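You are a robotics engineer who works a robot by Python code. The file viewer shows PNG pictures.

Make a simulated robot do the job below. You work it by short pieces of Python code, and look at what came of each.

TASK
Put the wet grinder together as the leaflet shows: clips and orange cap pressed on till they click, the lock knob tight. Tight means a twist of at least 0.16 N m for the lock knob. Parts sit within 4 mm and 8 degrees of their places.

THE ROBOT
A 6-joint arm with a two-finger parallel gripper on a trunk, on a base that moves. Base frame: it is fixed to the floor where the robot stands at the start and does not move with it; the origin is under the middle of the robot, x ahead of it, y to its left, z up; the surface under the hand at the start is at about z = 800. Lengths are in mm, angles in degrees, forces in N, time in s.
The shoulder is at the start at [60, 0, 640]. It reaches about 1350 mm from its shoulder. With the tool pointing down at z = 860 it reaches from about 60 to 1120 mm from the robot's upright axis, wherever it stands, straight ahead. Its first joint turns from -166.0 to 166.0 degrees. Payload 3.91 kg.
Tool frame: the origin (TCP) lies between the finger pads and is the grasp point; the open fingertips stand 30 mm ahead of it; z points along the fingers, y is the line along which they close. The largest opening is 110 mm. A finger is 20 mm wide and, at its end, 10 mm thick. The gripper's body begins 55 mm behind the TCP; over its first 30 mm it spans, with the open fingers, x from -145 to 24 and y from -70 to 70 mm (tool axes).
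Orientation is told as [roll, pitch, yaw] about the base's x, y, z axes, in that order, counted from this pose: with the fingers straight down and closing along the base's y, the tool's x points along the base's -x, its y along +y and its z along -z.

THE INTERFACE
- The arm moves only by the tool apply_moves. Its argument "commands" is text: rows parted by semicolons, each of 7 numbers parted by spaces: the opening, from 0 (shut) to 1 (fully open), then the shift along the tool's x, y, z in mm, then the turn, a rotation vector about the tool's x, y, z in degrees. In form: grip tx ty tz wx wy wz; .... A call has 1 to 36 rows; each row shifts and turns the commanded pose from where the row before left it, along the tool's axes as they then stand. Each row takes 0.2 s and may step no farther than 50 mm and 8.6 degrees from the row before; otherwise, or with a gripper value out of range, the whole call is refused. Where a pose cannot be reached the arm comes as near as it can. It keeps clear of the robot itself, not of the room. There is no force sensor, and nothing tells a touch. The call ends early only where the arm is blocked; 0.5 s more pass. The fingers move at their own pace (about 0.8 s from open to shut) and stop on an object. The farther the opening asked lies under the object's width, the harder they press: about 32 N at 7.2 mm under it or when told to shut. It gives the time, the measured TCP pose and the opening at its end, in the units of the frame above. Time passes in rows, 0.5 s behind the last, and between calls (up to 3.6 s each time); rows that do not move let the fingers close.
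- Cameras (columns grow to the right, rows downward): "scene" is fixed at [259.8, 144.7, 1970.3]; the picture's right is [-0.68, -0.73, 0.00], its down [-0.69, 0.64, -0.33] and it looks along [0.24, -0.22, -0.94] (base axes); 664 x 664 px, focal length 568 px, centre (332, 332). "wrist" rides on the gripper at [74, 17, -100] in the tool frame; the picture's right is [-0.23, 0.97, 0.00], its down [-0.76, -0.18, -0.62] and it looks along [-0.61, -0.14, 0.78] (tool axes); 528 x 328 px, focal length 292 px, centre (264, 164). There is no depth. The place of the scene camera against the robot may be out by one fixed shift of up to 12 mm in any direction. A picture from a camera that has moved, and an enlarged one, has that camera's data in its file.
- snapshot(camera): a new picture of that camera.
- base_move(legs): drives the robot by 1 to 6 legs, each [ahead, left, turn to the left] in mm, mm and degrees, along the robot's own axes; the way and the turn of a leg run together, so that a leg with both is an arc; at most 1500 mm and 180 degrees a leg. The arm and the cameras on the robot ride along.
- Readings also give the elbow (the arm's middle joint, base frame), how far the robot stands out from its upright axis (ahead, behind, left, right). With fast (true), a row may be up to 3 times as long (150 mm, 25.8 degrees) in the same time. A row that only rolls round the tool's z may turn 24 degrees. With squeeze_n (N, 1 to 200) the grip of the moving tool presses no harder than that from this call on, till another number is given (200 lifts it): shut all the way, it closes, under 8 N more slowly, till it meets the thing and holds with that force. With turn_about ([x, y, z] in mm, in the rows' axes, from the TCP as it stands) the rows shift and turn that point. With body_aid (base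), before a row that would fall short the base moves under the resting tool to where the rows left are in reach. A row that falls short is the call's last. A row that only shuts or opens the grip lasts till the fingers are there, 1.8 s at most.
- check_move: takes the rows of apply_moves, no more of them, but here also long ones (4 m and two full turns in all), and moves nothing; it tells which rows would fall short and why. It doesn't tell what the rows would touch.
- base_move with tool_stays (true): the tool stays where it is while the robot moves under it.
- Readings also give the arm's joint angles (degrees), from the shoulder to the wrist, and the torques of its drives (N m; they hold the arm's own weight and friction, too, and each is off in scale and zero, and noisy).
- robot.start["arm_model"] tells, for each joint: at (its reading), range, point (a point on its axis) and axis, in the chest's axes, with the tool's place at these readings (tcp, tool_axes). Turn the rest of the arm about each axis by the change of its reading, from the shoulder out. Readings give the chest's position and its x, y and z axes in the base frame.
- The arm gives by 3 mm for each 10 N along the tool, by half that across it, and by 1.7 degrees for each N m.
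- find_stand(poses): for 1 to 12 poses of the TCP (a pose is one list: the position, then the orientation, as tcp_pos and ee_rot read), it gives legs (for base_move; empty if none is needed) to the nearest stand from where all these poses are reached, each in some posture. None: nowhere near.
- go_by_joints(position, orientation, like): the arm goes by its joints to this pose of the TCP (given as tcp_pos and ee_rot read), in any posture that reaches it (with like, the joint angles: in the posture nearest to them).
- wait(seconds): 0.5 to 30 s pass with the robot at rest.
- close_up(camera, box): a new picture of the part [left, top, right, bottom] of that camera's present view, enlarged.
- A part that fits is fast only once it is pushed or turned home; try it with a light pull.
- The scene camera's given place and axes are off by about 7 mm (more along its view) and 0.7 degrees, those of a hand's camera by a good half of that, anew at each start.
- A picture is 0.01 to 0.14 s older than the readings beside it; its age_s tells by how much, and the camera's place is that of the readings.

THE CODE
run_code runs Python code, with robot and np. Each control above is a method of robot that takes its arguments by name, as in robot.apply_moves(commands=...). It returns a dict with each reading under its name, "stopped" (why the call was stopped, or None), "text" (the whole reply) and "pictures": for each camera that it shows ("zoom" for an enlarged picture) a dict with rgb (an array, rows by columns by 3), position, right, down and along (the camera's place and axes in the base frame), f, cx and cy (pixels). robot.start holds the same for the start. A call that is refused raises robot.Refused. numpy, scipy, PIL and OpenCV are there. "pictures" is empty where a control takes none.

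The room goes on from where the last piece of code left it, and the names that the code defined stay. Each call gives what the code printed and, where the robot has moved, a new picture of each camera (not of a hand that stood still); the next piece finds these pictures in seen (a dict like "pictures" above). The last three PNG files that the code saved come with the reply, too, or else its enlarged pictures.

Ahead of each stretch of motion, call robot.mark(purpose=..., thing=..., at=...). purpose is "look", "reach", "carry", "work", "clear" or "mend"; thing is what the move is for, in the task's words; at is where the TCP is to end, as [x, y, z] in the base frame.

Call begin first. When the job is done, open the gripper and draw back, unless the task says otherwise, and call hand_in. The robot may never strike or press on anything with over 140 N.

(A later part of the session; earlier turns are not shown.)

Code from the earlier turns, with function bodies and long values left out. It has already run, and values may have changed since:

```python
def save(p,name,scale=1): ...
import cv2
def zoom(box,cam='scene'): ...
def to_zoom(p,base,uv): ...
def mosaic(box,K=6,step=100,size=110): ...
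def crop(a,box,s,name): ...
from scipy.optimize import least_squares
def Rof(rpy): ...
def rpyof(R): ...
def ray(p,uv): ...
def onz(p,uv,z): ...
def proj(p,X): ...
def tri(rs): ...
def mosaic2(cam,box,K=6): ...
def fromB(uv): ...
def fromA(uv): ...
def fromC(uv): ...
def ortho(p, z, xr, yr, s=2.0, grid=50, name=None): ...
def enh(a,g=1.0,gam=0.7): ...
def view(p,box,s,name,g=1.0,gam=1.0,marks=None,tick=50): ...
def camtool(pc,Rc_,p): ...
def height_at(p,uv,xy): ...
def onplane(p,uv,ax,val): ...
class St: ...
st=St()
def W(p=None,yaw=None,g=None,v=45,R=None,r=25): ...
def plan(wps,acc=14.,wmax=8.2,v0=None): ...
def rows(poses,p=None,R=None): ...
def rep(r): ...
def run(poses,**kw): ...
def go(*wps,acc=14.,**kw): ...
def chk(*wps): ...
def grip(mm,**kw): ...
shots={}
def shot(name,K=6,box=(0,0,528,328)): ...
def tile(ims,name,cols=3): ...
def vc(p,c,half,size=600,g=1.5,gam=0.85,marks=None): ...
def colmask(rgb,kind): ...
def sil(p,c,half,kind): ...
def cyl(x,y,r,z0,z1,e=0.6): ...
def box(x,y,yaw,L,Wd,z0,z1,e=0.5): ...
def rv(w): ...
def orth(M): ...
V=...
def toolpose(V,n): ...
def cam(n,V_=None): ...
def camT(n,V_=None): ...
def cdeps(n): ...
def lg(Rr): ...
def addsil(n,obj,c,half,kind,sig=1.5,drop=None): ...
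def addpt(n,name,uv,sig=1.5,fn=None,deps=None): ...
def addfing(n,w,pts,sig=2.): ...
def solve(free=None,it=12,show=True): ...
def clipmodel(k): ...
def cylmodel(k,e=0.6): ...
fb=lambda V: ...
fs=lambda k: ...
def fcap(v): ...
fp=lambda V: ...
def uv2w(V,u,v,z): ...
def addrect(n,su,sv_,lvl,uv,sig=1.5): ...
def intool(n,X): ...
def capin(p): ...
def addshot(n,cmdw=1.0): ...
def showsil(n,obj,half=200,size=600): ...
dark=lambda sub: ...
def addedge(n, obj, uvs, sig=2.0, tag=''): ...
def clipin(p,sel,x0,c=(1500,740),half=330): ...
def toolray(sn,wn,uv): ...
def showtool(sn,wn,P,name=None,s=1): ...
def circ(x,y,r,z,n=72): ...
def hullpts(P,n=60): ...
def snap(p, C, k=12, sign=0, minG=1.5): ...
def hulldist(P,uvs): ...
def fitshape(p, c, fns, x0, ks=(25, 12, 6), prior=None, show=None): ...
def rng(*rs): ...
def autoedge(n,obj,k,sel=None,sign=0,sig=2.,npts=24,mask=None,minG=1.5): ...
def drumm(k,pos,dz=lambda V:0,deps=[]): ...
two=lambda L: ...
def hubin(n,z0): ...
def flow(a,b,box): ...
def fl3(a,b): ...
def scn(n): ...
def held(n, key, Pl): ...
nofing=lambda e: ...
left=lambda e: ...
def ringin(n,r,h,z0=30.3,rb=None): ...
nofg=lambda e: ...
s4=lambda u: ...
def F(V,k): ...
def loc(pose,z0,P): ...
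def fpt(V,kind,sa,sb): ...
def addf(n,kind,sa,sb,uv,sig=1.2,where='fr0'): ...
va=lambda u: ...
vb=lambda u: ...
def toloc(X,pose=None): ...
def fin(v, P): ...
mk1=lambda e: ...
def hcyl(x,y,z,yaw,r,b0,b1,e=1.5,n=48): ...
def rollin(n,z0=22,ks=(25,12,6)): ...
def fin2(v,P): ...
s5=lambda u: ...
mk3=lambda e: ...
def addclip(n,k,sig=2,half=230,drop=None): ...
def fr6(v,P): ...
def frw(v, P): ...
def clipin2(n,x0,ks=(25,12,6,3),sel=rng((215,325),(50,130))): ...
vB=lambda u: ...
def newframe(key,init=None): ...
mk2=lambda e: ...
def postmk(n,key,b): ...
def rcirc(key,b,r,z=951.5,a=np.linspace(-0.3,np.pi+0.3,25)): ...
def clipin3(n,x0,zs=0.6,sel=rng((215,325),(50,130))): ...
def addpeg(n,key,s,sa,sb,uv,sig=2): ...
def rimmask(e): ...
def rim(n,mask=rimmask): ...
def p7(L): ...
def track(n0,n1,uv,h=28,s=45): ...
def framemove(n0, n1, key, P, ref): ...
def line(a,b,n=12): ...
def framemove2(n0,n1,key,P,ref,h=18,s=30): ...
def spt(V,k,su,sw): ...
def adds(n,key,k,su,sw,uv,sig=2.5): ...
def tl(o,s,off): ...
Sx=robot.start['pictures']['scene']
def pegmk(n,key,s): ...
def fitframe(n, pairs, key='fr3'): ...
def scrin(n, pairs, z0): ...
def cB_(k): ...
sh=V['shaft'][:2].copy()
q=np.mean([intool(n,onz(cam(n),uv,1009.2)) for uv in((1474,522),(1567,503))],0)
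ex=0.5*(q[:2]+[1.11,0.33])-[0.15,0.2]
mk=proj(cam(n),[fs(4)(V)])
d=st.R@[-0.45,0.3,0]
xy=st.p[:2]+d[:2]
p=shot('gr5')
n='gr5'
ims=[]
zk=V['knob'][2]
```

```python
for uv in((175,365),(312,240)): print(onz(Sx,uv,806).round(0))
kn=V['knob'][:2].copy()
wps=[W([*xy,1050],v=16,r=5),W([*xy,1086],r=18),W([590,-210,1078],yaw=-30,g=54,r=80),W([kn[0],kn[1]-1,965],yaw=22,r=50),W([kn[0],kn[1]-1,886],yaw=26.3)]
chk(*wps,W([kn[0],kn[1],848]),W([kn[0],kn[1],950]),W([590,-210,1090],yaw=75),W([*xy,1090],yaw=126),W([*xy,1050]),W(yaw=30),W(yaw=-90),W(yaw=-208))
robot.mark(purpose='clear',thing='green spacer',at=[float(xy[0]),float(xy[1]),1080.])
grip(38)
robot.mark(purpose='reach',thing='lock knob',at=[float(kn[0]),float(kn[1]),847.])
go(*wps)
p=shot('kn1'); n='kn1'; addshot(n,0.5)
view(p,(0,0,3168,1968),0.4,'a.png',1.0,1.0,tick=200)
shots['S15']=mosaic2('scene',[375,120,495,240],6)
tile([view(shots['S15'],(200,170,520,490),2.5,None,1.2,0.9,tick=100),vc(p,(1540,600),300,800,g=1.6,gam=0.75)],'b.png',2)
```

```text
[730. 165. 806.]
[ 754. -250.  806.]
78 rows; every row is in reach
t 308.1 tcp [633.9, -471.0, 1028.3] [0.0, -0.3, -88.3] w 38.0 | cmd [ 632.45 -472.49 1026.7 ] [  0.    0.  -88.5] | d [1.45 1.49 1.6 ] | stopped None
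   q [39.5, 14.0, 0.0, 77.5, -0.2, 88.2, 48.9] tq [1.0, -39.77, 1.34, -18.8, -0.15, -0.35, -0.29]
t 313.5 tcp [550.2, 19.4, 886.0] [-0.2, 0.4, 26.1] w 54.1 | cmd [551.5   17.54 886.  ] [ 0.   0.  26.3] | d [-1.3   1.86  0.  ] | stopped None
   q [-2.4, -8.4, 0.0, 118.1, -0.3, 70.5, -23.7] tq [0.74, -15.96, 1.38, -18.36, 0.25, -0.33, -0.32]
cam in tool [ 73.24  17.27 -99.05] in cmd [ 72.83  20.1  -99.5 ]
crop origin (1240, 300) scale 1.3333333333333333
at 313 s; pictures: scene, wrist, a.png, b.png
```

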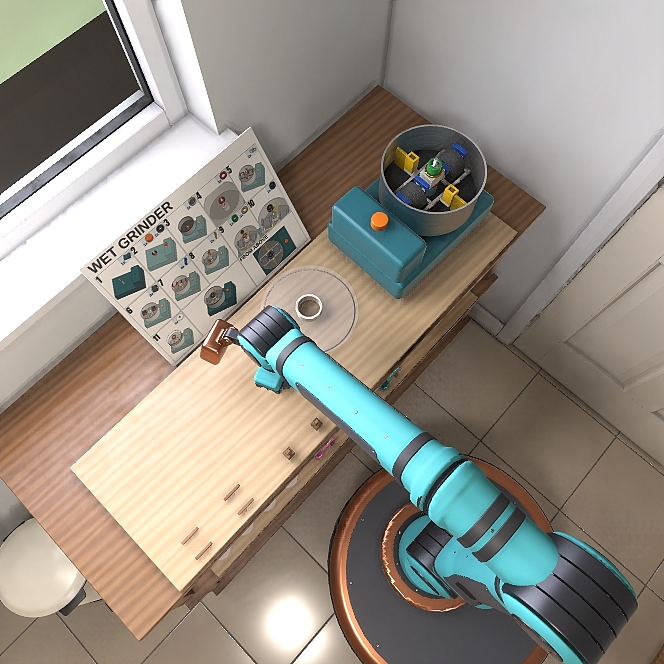

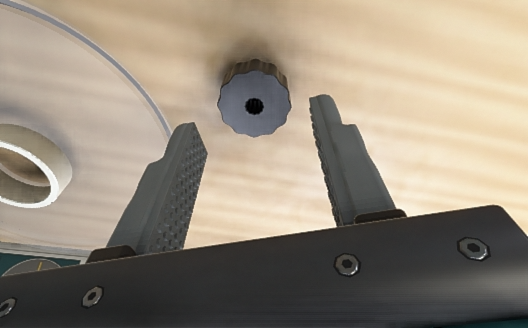

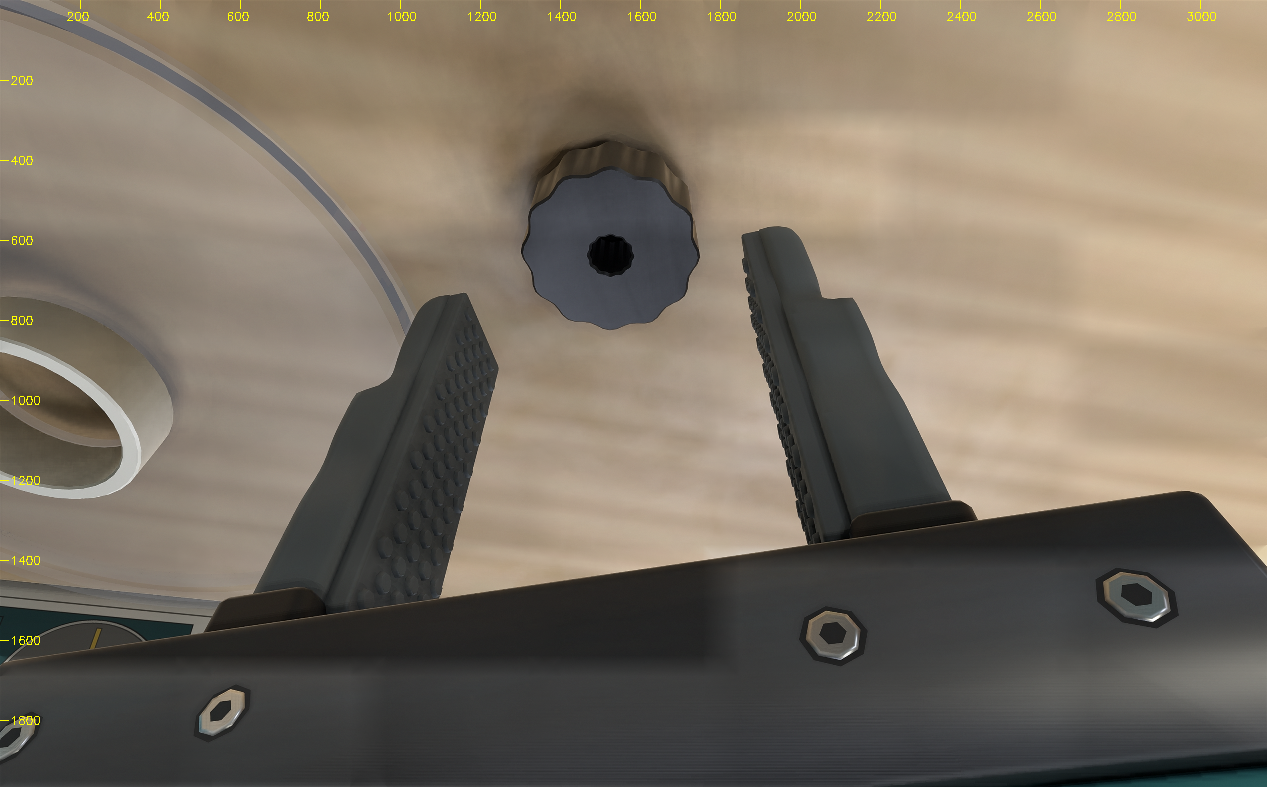

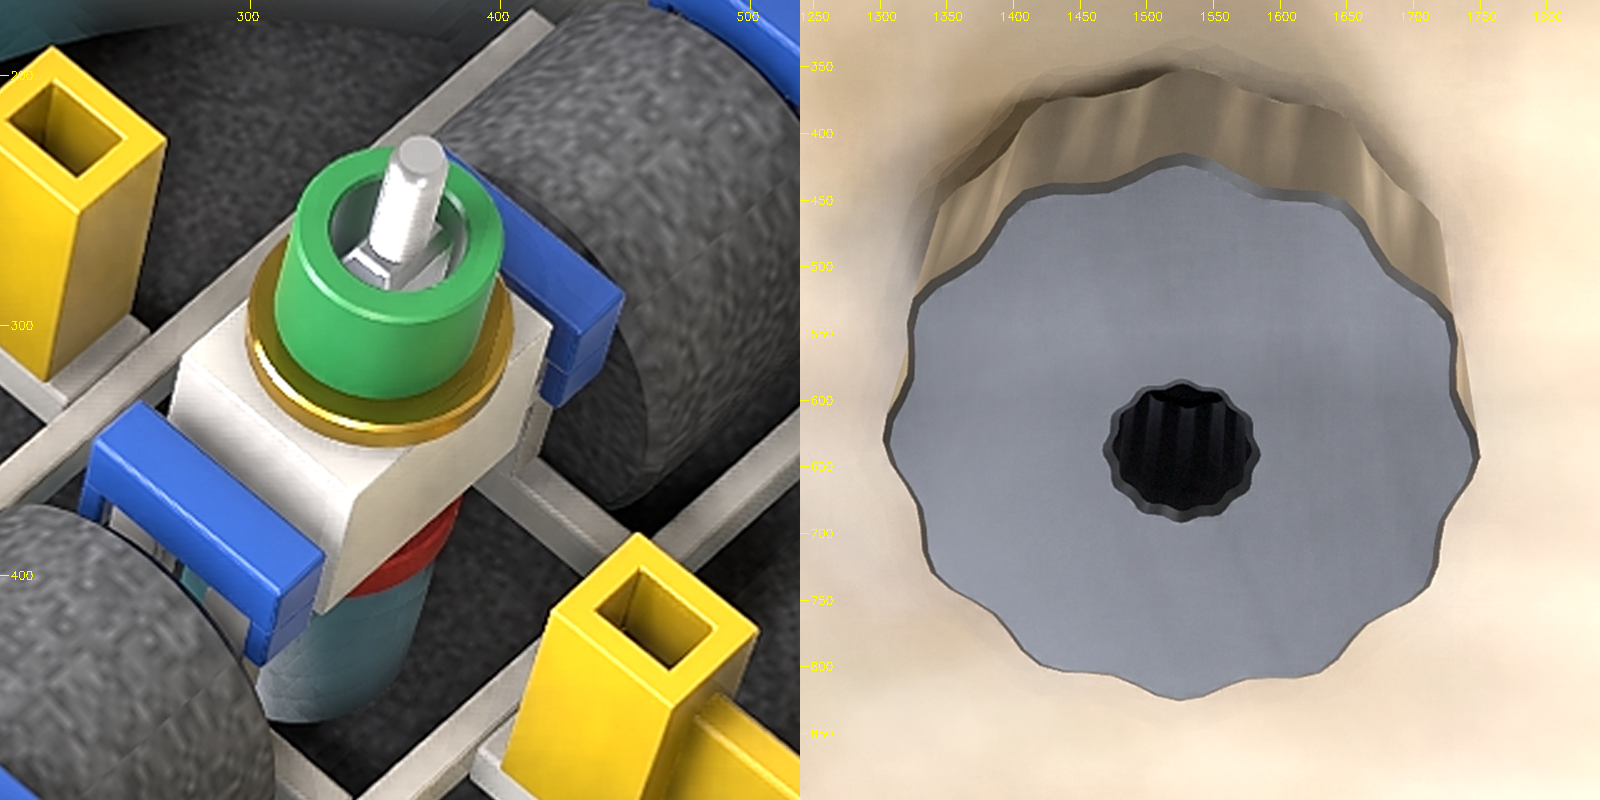

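```python
f_=tl((1240,300),1.33333,(800,0))
addpt(n,'knob',f_((1181.5,451)),1.5)
solve(free=['knob','T_kn1','T_sA2'])
zk=V['knob'][2]; e=intool(n,V['knob']); print(e)
for uv in((883,440),(1480,457),(1184,152),(1182,700),(1026,187),(1342,196),(1047,668),(1322,676)):
    X=intool(n,onz(cam(n),f_(uv),zk-0.5))[:2]-e[:2]; print(np.hypot(*X).round(2),(np.degrees(np.arctan2(X[1],X[0]))%30).round(1))
for uv in((1186,68),(1043,100),(1330,105),(940,205),(1438,220)):
    o=[]
    for z in(812.4,815,817,819):
        X=onz(cam(n),f_(uv),z)[:2]-V['knob'][:2]; o.append(round(float(np.hypot(*X)),1))
    print(uv,o)
print(np.linalg.norm(onz(cam(n),f_((1112,451)),zk-0.5)-onz(cam(n),f_((1252,453)),zk-0.5))/2)
print(robot.snapshot(camera='scene').keys())
```

```text
T_sA2 [-0.21  1.05  0.37 -0.1   0.16 -0.05] +- [0.31 0.32 0.42 0.1  0.1  0.1 ]
knob [551.56  18.37 833.74] +- [0.18 0.23 0.36]
T_kn1 [-0.    1.84 -0.11 -0.18  0.14 -0.14] +- [0.27 0.28 0.47 0.1  0.1  0.1 ]
large: {'pose_kn1': 1.1}
[ 0.21 -0.85 52.16]
20.67 14.7
20.67 14.7
20.76 14.5
20.61 14.2
20.84 15.4
20.84 13.9
20.62 13.2
21.0 14.6
(1186, 68) [19.3, 20.1, 20.8, 21.4]
(1043, 100) [19.9, 20.5, 21.0, 21.5]
(1330, 105) [19.6, 20.3, 20.9, 21.5]
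(940, 205) [20.5, 20.7, 20.8, 21.0]
(1438, 220) [20.2, 20.5, 20.7, 21.0]
4.851773452103091
dict_keys(['stopped', 'text', 'taken', 'pictures'])
at 313 s; pictures: none, as the robot has not moved
```

```python
d=st.R@[0.6*e[0],0.6*e[1],0]; xy=st.p[:2]+d[:2]
go(W([*xy,872],v=10,r=3),W([*xy,847.6],v=8))
p=shot('kn2',box=(150,60,360,220))
def knobin(n,z0,R_=20.7,sel=rng((205,335),(35,145))):
    a=np.radians(15+30*np.arange(12))
    def pts(v):
        aa=a+np.radians(v[3]); o=[]
        for r_,dz in((R_-0.5,0),(R_,0.5),(R_,17.3)): o.append(np.stack([v[0]+r_*np.cos(aa),v[1]+r_*np.sin(aa),np.full(12,v[2]+dz)],1))
        return np.concatenate(o)
    def dark(sub): 
        g=cv2.GaussianBlur(sub,(0,0),1.0).astype(float); return g.sum(2)<knobin.thr
    return pts
def cK(k): q=shots[k]; return np.array([q['cx'],q['cy']])+(np.array([1520,800])-[1584,984])
tile([vc(p,cK('kn2'),360,900,g=1.6,gam=0.75,marks=proj(camT('kn2'),np.concatenate([knobin('kn2',13.7)([0,0,13.7,0])[12:24],[[0,0,13.7]]])))],'a.png',1)
```

```text
t 314.9 tcp [551.1, 17.7, 847.8] [-0.2, 0.4, 26.1] w 54.1 | cmd [551.61  17.03 847.6 ] [ 0.   0.  26.3] | d [-0.51  0.67  0.2 ] | stopped None
   q [-2.2, -7.3, 0.0, 121.3, -0.3, 66.1, -23.9] tq [1.57, -17.86, 1.07, -17.22, 0.11, -0.36, -0.36]
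cam in tool [ 74.27  17.44 -99.35] in cmd [  73.68   18.87 -100.  ]
crop origin (260, 80) scale 1.25
at 315 s; pictures: scene, wrist, a.png
```

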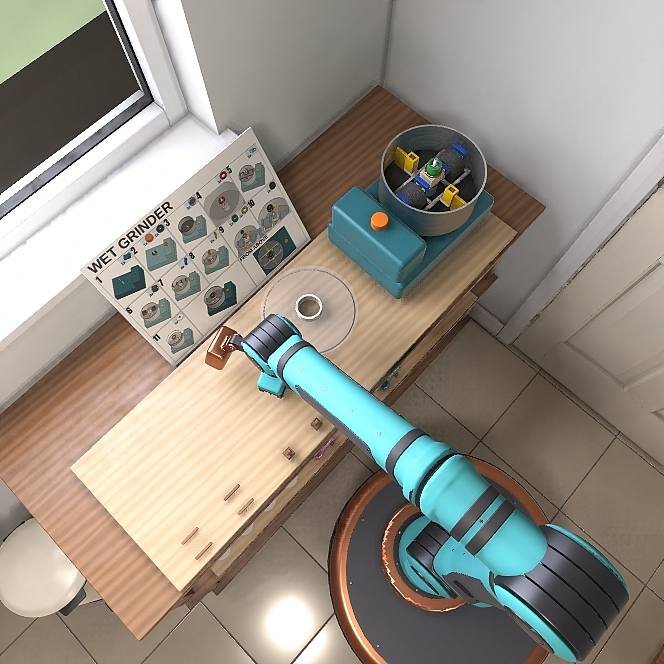

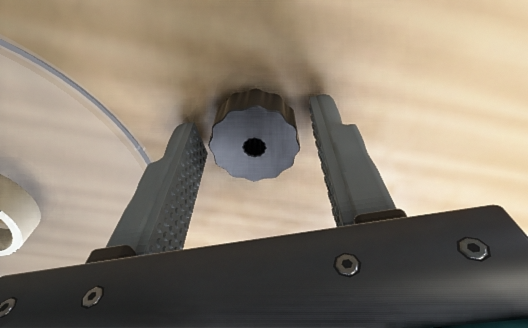

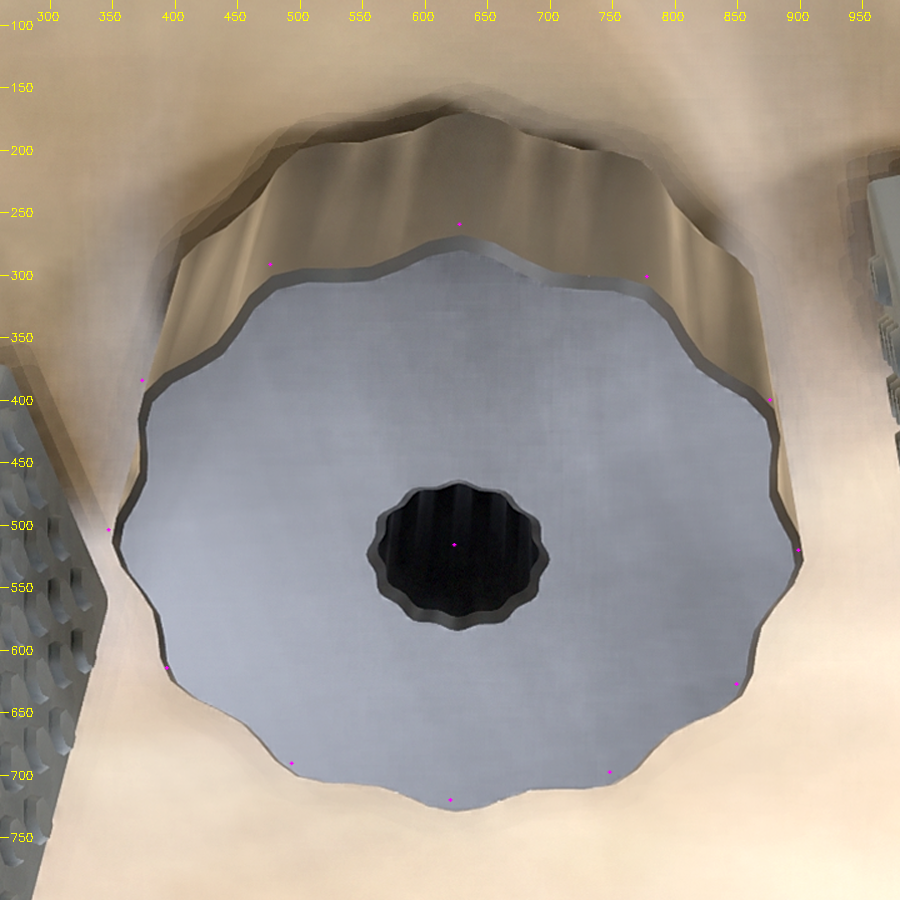

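```python
grip(0,squeeze_n=22)
p=shot('kn3',box=(150,60,360,220))
assert 37<st.last['gripper_width']<42
yaw=126.; Rg=Rof([0,0,yaw]); xy=sh+[0.2,-1.0]-(Rg@[-0.7,0,0])[:2]
robot.mark(purpose='carry',thing='lock knob',at=[float(xy[0]),float(xy[1]),1052.])
p0=st.p.copy()
go(W([p0[0],p0[1],900],r=20),W([p0[0]+5,p0[1]-20,990],yaw=44,r=50),W([595,-215,1092],yaw=82,r=80),W([xy[0],xy[1],1090],yaw=yaw,r=12),W([xy[0],xy[1],1071],v=10))
p=shot('kn4'); n='kn4'; addshot(n,0.3); solve(free=['T_'+n],show=False)
E=rim(n,lambda e:(e[:,1]<1150)&((e[:,0]<950)|(e[:,0]>2100))); solve(free=['T_'+n])
print(intool(n,fs(4)(V)),toolpose(V,n)[0])
mk=np.concatenate([proj(cam(n),[fs(4)(V)]),E])
view(p,(0,0,3168,1968),0.5,'a.png',1.3,0.85,marks=mk,tick=200)
km=proj(camT(n),np.concatenate([knobin(n,13.7)([-0.7,0,13.7,0])[12:24],[[-0.7,0,13.7]]]))
tile([vc(p,(1520,720),400,900,g=1.7,gam=0.75,marks=km)],'b.png',1)
```

```text
t 316.0 tcp [550.9, 17.9, 848.3] [0.1, 0.1, 26.3] w 39.0 | cmd [551.61  17.03 847.6 ] [ 0.   0.  26.3] | d [-0.71  0.87  0.7 ] | stopped None
   q [-2.1, -7.4, 0.0, 121.3, 0.0, 66.0, -24.1] tq [0.89, -17.29, 1.28, -16.78, 0.14, -0.45, -0.26]
cam in tool [ 73.34  19.6  -99.14] in cmd [  73.42   20.52 -100.  ]
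t 321.1 tcp [632.7, -473.0, 1071.0] [0.2, 0.1, 125.8] w 39.0 | cmd [ 632.45 -473.18 1071.  ] [  0.   0. 126.] | d [0.25 0.18 0.  ] | stopped None
   q [39.6, 14.5, 0.0, 72.2, -0.2, 93.0, -165.3] tq [0.74, -39.69, 1.04, -18.11, -0.03, 0.03, -0.23]
cam in tool [  73.05   17.78 -101.21] in cmd [  72.82   17.37 -101.4 ]
T_kn4 [-0.58  0.73  0.33 -0.17  0.1  -0.21] +- [0.24 0.26 0.09 0.1  0.1  0.12]
large: {}
[-0.75 -0.59 40.87] [ 631.87 -472.45 1071.33]
crop origin (1120, 320) scale 1.125
at 321 s; pictures: scene, wrist, a.png, b.png
```

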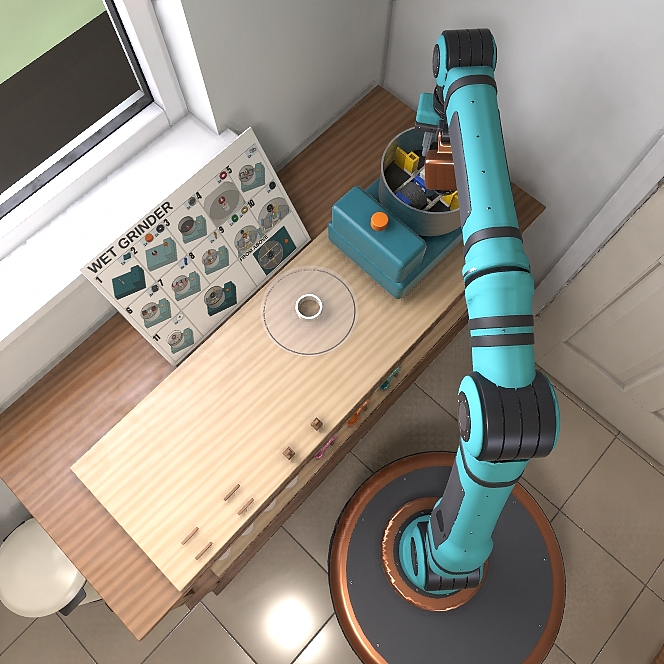

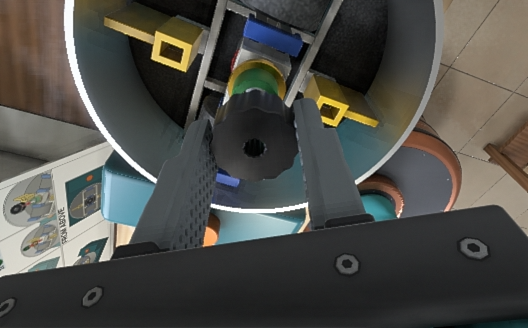

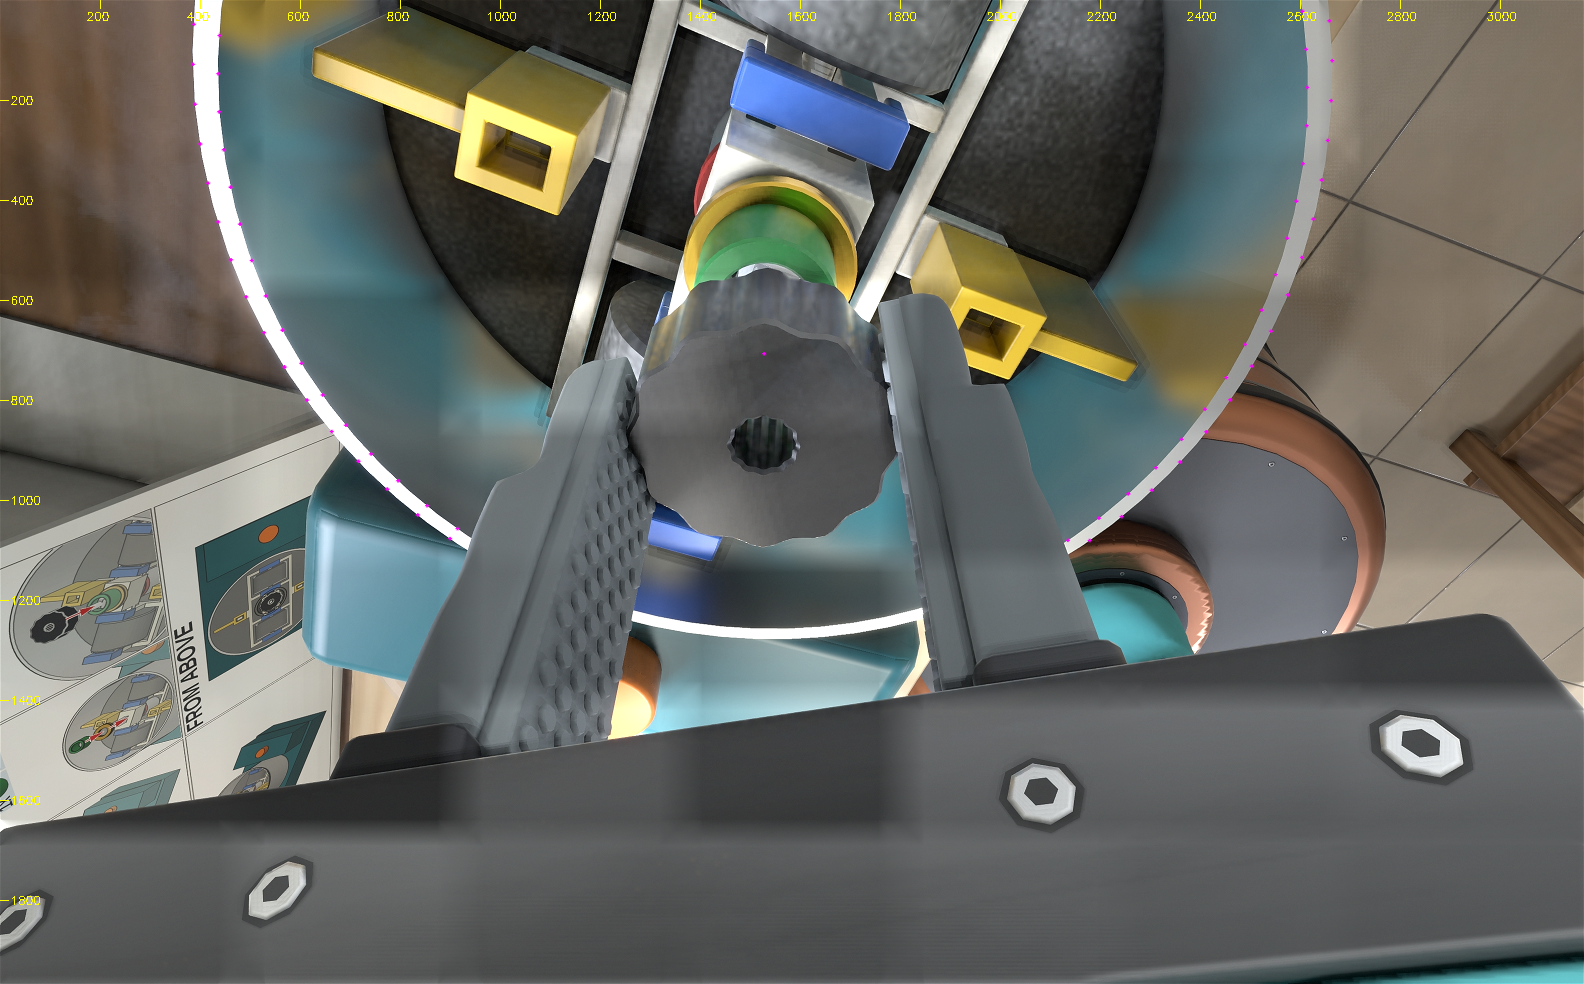

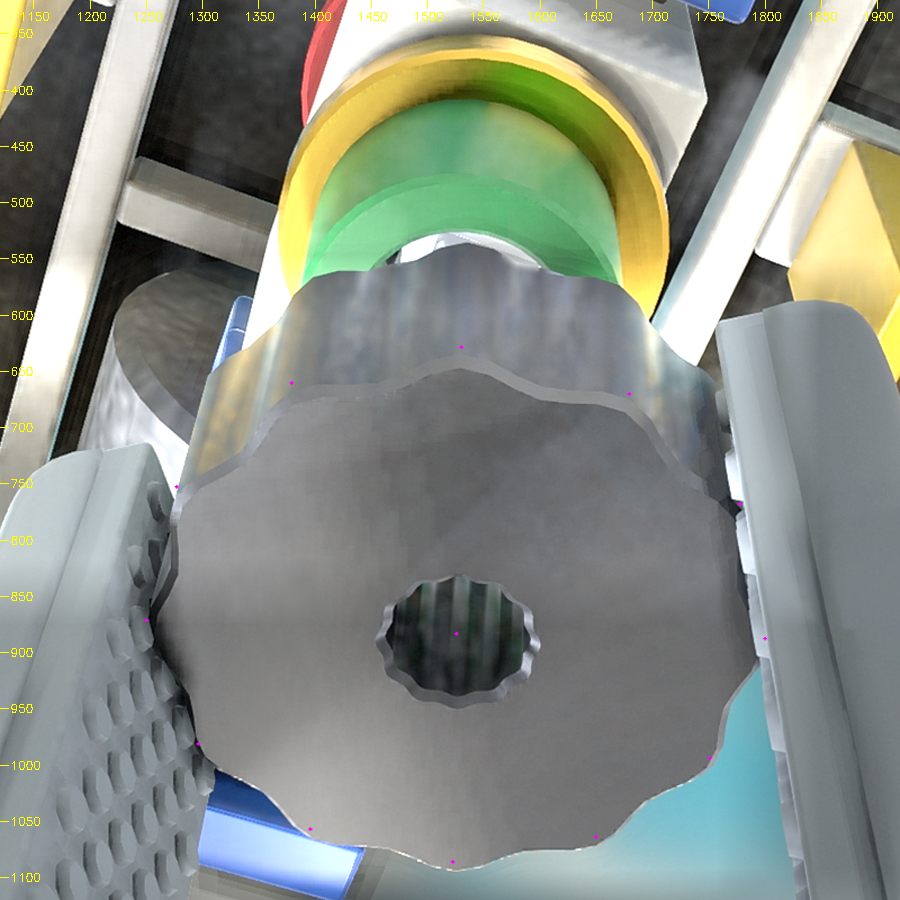

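```python
f_=tl((1120,320),1.125,(0,0))
def lobefit(n,f_,hole,top,bot,z0,zs=0.4):
    def P(v,r_,dz,uv):
        X=onplane_t(n,uv,v[2]+dz); return X[:2]-v[:2]
    def res(v):
        o=list(P(v,0,0,f_(hole))/0.08)
        o+=[(np.hypot(*P(v,0,0.5,f_(u)))-v[3])/0.12 for u in top]+[(np.hypot(*P(v,0,v[4],f_(u)))-v[3])/0.12 for u in bot]
        return np.r_[o,(v[2]-z0)/zs,(v[3]-20.7)/0.1,(v[4]-17.3)/1.0]
    r=least_squares(res,[0,0,z0,20.7,17.3],loss='soft_l1'); print('knob in tool',r.x,np.abs(r.fun).max().round(1)); return r.x
def onplane_t(n,uv,z): return onz(camT(n),uv,z)
vk=lobefit('kn4',f_,(458,642),[(461,357),(453,870),(154,629),(294,398),(630,399),(311,837),(598,845),(176,500)],[(467,243),(303,280),(615,281)],14.1)
vk2=lobefit('kn2',tl((260,80),1.25,(0,0)),(458,557),[(461,236),(456,811),(113,541),(803,560),(272,276),(650,286),(298,777),(613,785)],[(465,112),(300,148),(641,159)],14.0)
# spacer and washer in the tool frame
for nm,r_,z_,sel in(('spacer top',13.7,1012.9,rng((235,305))),('washer',17.86,990.1,rng((170,359)))):
    zt0=toolpose(V,n)[0][2]-z_
    fn=(lambda v:cyl(v[0],v[1],r_,zt0,zt0+18.3,0.4)) if r_<15 else (lambda v:cyl(v[0],v[1],r_,zt0-4.5,zt0,0.4))
    v_,E=fitshape(shots[n],camT(n),[(fn,rng((185,355)),0)],[-0.75,-0.6],ks=(10,5)); print(nm,v_)
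print(intool(n,fs(4)(V)),intool(n,np.r_[sh,1003.]))
```

```text
knob in tool [-1.53 -0.06 13.87 20.78 17.49] 2.8
knob in tool [-0.87  0.03 13.68 20.84 17.1 ] 1.4
fit [-0.63 -1.12] med res 1.09 n 28
spacer top [-0.63 -1.12]
fit [-0.84 -0.43] med res 1.05 n 29
washer [-0.84 -0.43]
[-0.75 -0.59 40.87] [-0.79 -0.67 68.33]
at 321 s; pictures: none, as the robot has not moved
```

```python
d=st.R@[0.6,-0.45,0]; xy=st.p[:2]+d[:2]
go(W([*xy,1067.5],v=2.5,r=1),W([*xy,1060.5],v=3))
p=shot('kn5'); n='kn5'; addshot(n,0.2); solve(free=['T_'+n],show=False)
rm2=lambda e:(e[:,1]<1150)&((e[:,0]<950)|(e[:,0]>2100))
E=rim(n,rm2); solve(free=['T_'+n])
print(intool(n,fs(4)(V)),toolpose(V,n)[0])
tile([vc(p,(1520,720),400,900,g=1.7,gam=0.75)],'b.png',1)
```

```text
t 322.2 tcp [633.5, -472.3, 1060.0] [0.3, 0.1, 125.8] w 39.0 | cmd [ 633.16 -473.4  1060.5 ] [  0.   0. 126.] | d [ 0.34  1.1  -0.5 ] | stopped None
   q [39.5, 14.5, 0.0, 73.4, -0.2, 91.9, -165.3] tq [0.33, -40.63, 1.4, -18.15, 0.0, -0.28, -0.26]
cam in tool [  74.01   17.65 -100.68] in cmd [  73.08   16.46 -100.4 ]
T_kn5 [-0.2   1.34  0.04 -0.2   0.21 -0.26] +- [0.23 0.26 0.08 0.11 0.1  0.12]
large: {}
[-1.05  0.5  30.08] [ 632.97 -472.06 1060.54]
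crop origin (1120, 320) scale 1.125
at 322 s; pictures: scene, wrist, b.png
```

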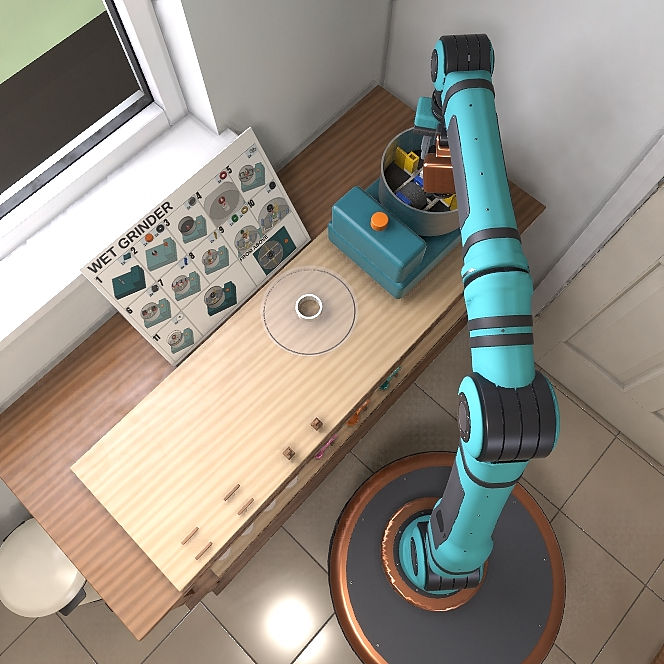

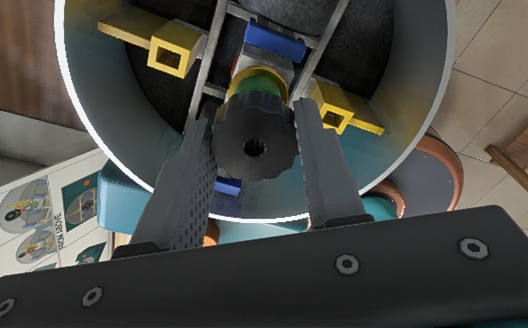

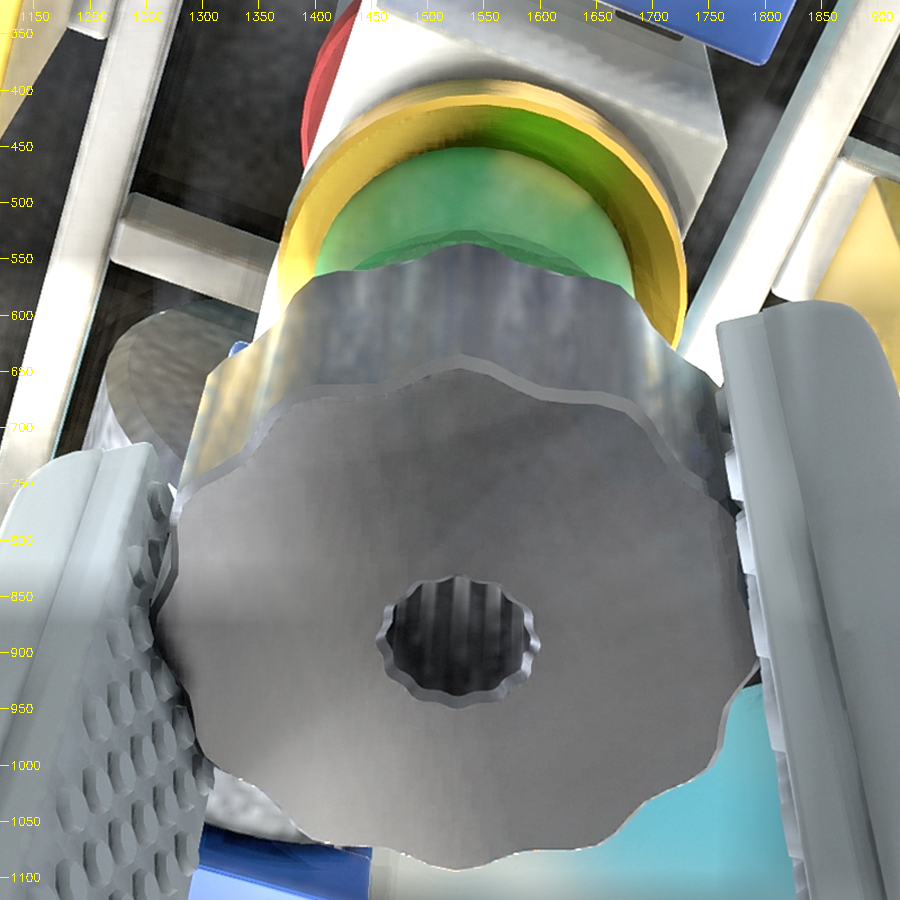

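```python
d=st.R@[0.2,0.25,0]; xy=st.p[:2]+d[:2]
def pose_of(n,mask=rm2,w=0.1):
    addshot(n,w); solve(free=['T_'+n],show=False); E=rim(n,mask); solve(free=['T_'+n],show=False)
    t=toolpose(V,n)[0]; print(n,'true tcp',t.round(2),'T',V['T_'+n].round(2),'pin in tool',intool(n,fs(4)(V)).round(2),'edges',len(E)); return t
go(W([*xy,1052.5],v=2.5))
p=shot('kn6'); pose_of('kn6')
tile([vc(p,(1520,720),400,900,g=1.7,gam=0.75)],'b.png',1)
```

```text
t 323.3 tcp [633.8, -472.3, 1052.6] [0.1, 0.0, 125.8] w 39.0 | cmd [ 633.08 -473.71 1052.5 ] [  0.   0. 126.] | d [0.72 1.41 0.1 ] | stopped None
   q [39.6, 14.4, 0.0, 74.3, -0.1, 91.2, -165.3] tq [3.36, -37.82, 1.31, -18.21, -0.59, -0.53, -0.27]
cam in tool [  73.63   18.26 -100.97] in cmd [  72.85   16.94 -101.1 ]
kn6 true tcp [ 632.62 -471.95 1053.51] T [-0.46  1.76  1.01 -0.06  0.15 -0.25] pin in tool [-0.72  0.38 23.05] edges 62
crop origin (1120, 320) scale 1.125
at 323 s; pictures: scene, wrist, b.png
```

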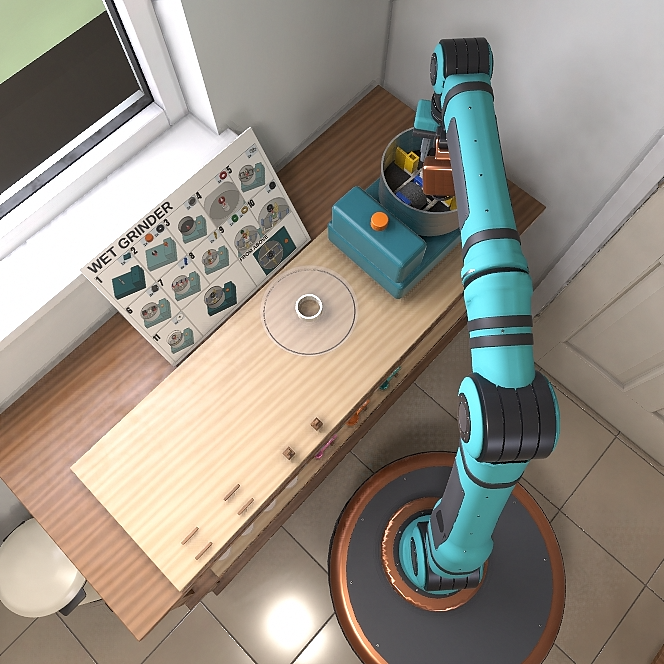

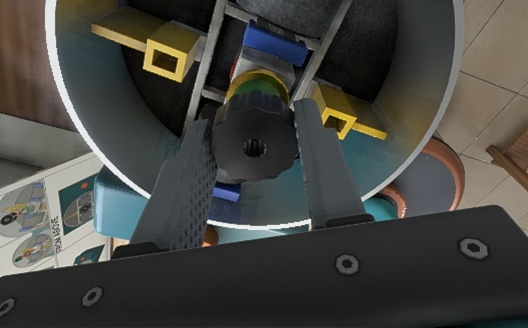

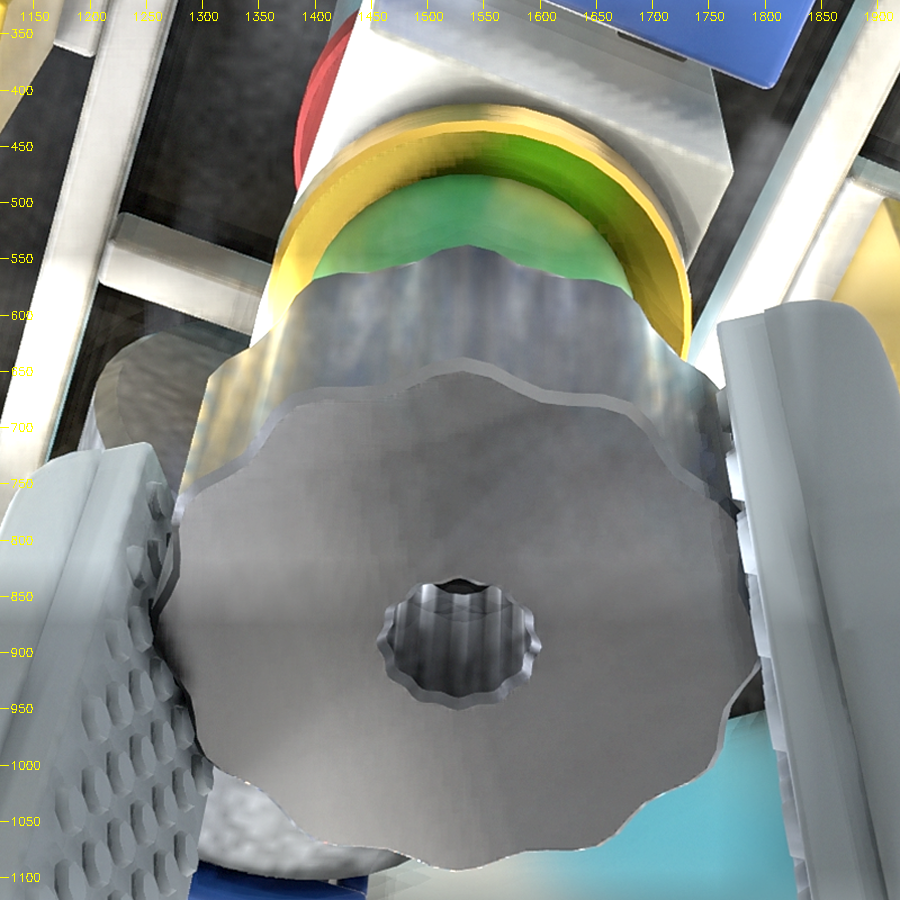

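```python
xy=xy+[0.2,0.55]
go(W([*xy,1049.5],v=1.5))
p=shot('kn7'); pose_of('kn7')
tile([vc(p,(1520,720),400,900,g=1.7,gam=0.75)],'b.png',1)
```

```text
t 323.9 tcp [633.8, -472.2, 1052.6] [0.2, 0.0, 125.8] w 39.4 | cmd [ 633.28 -473.16 1049.5 ] [  0.   0. 126.] | d [0.52 0.96 3.1 ] | stopped None
   q [39.5, 14.4, 0.0, 74.3, -0.1, 91.1, -165.3] tq [1.35, -35.11, 1.27, -14.95, -0.41, -0.44, -0.23]
cam in tool [  73.71   18.5  -100.94] in cmd [  73.18   17.42 -104.1 ]
kn7 true tcp [ 632.7  -471.9  1053.49] T [-0.58  1.25  3.99 -0.09  0.16 -0.25] pin in tool [-0.73  0.46 23.03] edges 62
crop origin (1120, 320) scale 1.125
at 324 s; pictures: scene, wrist, b.png
```

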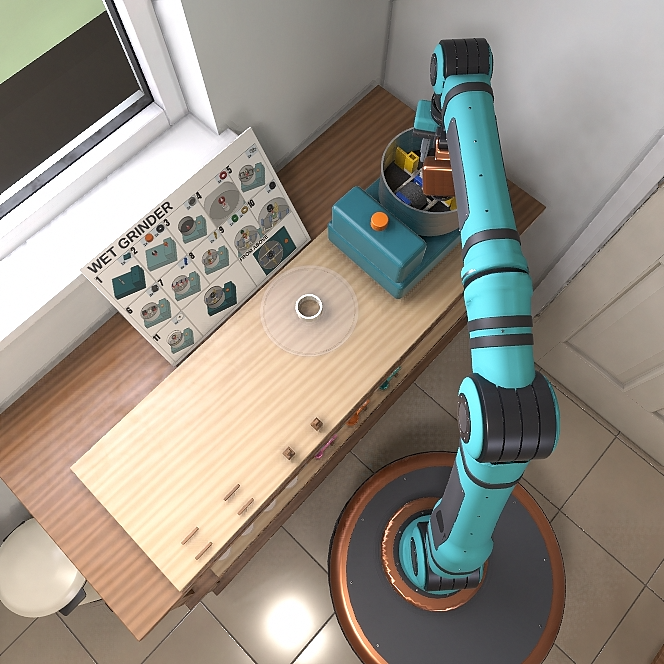

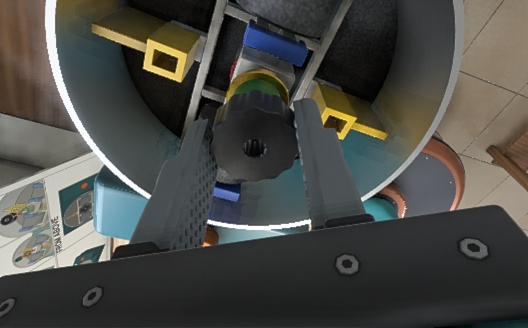

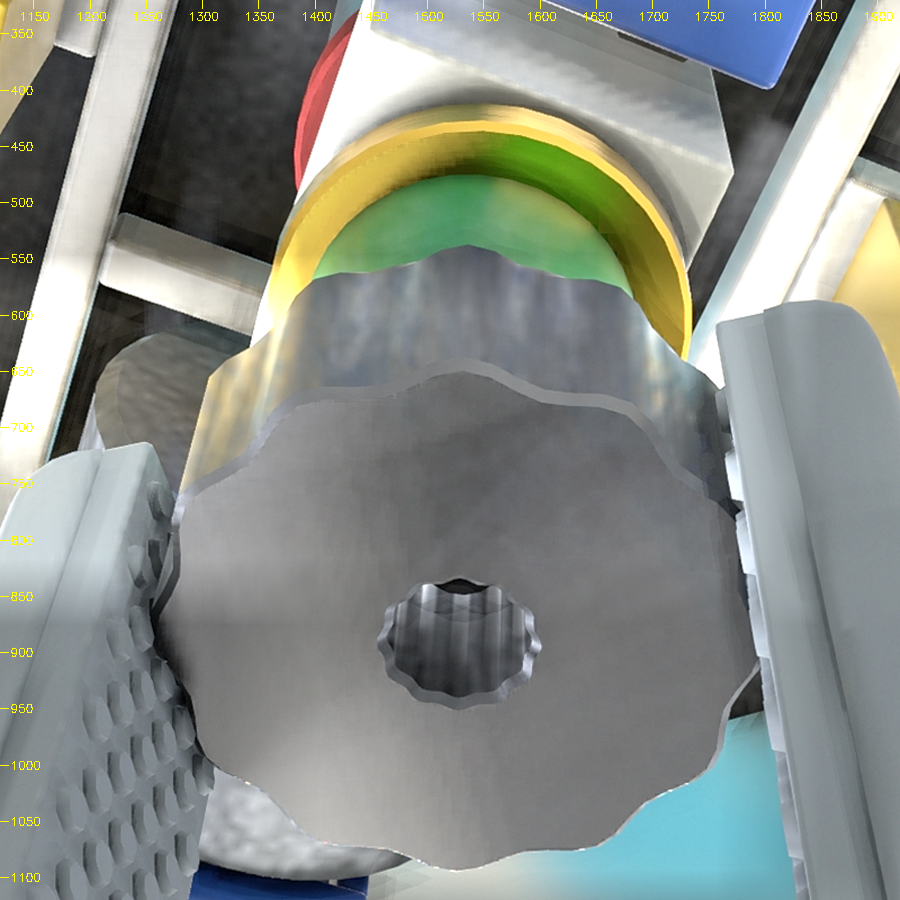

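```python
C=np.array([632.25,-472.1]); koff=np.array([-1.55,0,0]); YAW=126.
def turn(deg,z1,step=15.,g=0.,**kw):
    global YAW
    N=int(np.ceil(abs(deg)/step))+1; u=np.r_[0.5,np.ones(N-2),0.5]; u=np.cumsum(u)/u.sum(); z0=st.p[2]; ps=[]
    for s in u:
        R_=Rof([0,0,YAW-deg*s]); ps.append((np.r_[C-(R_@koff)[:2],z0+(z1-z0)*s],R_,g/110.))
    r=run(ps,**kw); YAW-=deg; return r
robot.mark(purpose='work',thing='lock knob',at=[632.,-471.6,1048.])
try: turn(120,1049.5)
except robot.Refused as ex: print('refused',ex); turn(120,1049.5,8.4)
p=shot('kn8'); pose_of('kn8')
tile([vc(p,(1520,720),400,900,g=1.7,gam=0.75)],'b.png',1)
```

```text
t 326.2 tcp [630.8, -471.6, 1052.9] [-0.1, -0.1, 6.2] w 39.1 | cmd [ 630.71 -472.26 1049.5 ] [0. 0. 6.] | d [0.09 0.66 3.4 ] | stopped None
   q [39.6, 14.0, 0.0, 74.7, 0.1, 90.9, -45.8] tq [1.73, -37.99, 1.32, -12.41, -0.2, 1.25, -0.4]
cam in tool [  73.83   17.72 -100.26] in cmd [  73.9    18.29 -103.5 ]
kn8 true tcp [ 631.06 -471.26 1053.03] T [ 0.35  1.    3.53 -0.04 -0.07  0.14] pin in tool [-0.71 -0.41 22.57] edges 60
crop origin (1120, 320) scale 1.125
at 326 s; pictures: scene, wrist, b.png
```

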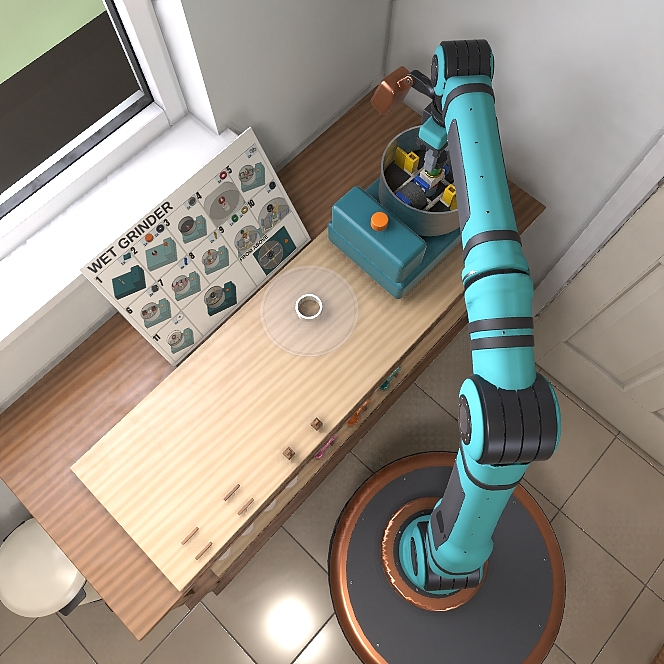

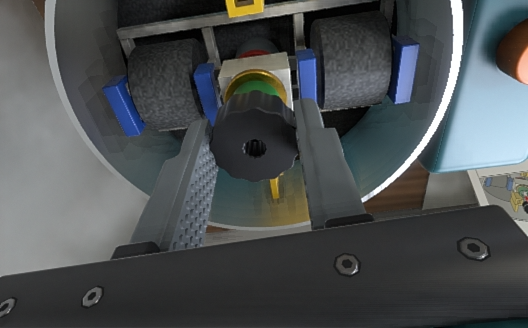

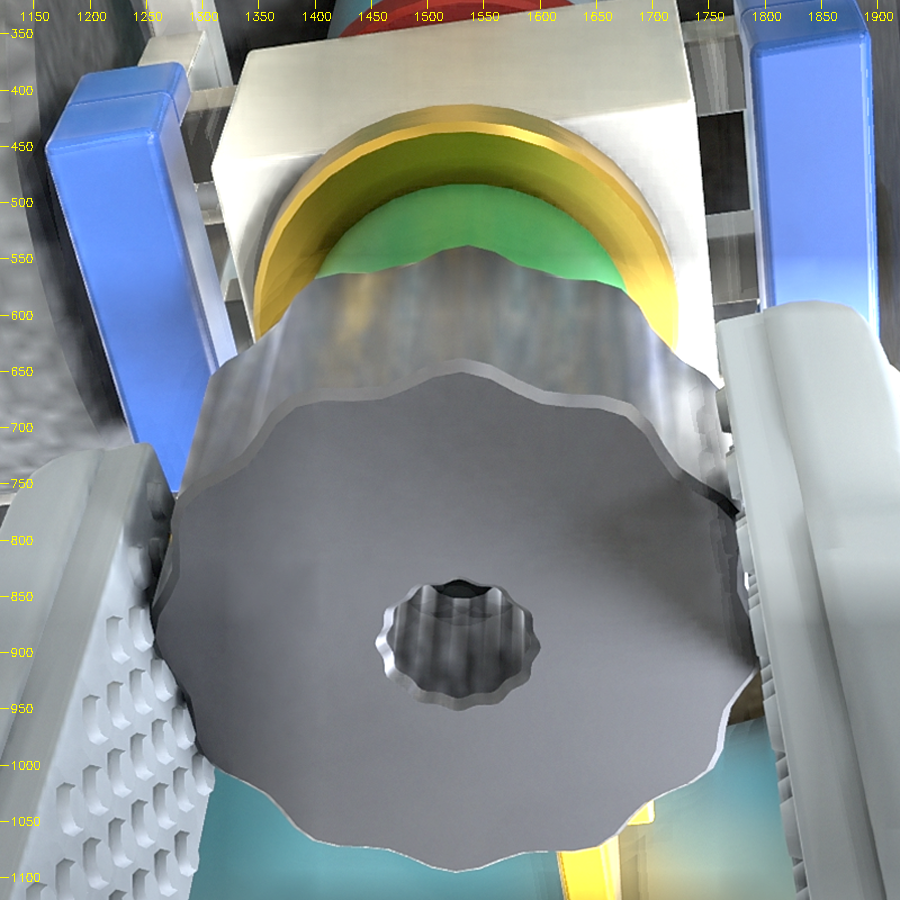

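```python
C=np.array([632.6,-472.4]); koff=np.array([-1.0,0,0])
turn(214,1050.0,20)
p=shot('kn9'); pose_of('kn9')
tile([vc(p,(1520,720),400,900,g=1.7,gam=0.75)],'b.png',1)
```

```text
t 329.0 tcp [632.1, -471.5, 1052.0] [0.0, 0.0, 152.1] w 39.2 | cmd [ 633.48 -472.87 1050.  ] [  0.   0. 152.] | d [-1.38  1.37  2.  ] | stopped None
   q [39.6, 14.3, 0.0, 74.5, 0.1, 91.0, 168.3] tq [3.42, -37.81, 1.58, -15.37, -0.71, 0.8, -0.37]
cam in tool [  74.34   17.1  -101.5 ] in cmd [  72.51   16.41 -103.5 ]
kn9 true tcp [ 632.62 -471.44 1052.32] T [-0.87  1.43  2.32 -0.02 -0.08  0.06] pin in tool [-0.64  0.53 21.86] edges 63
crop origin (1120, 320) scale 1.125
at 329 s; pictures: scene, wrist, b.png
```

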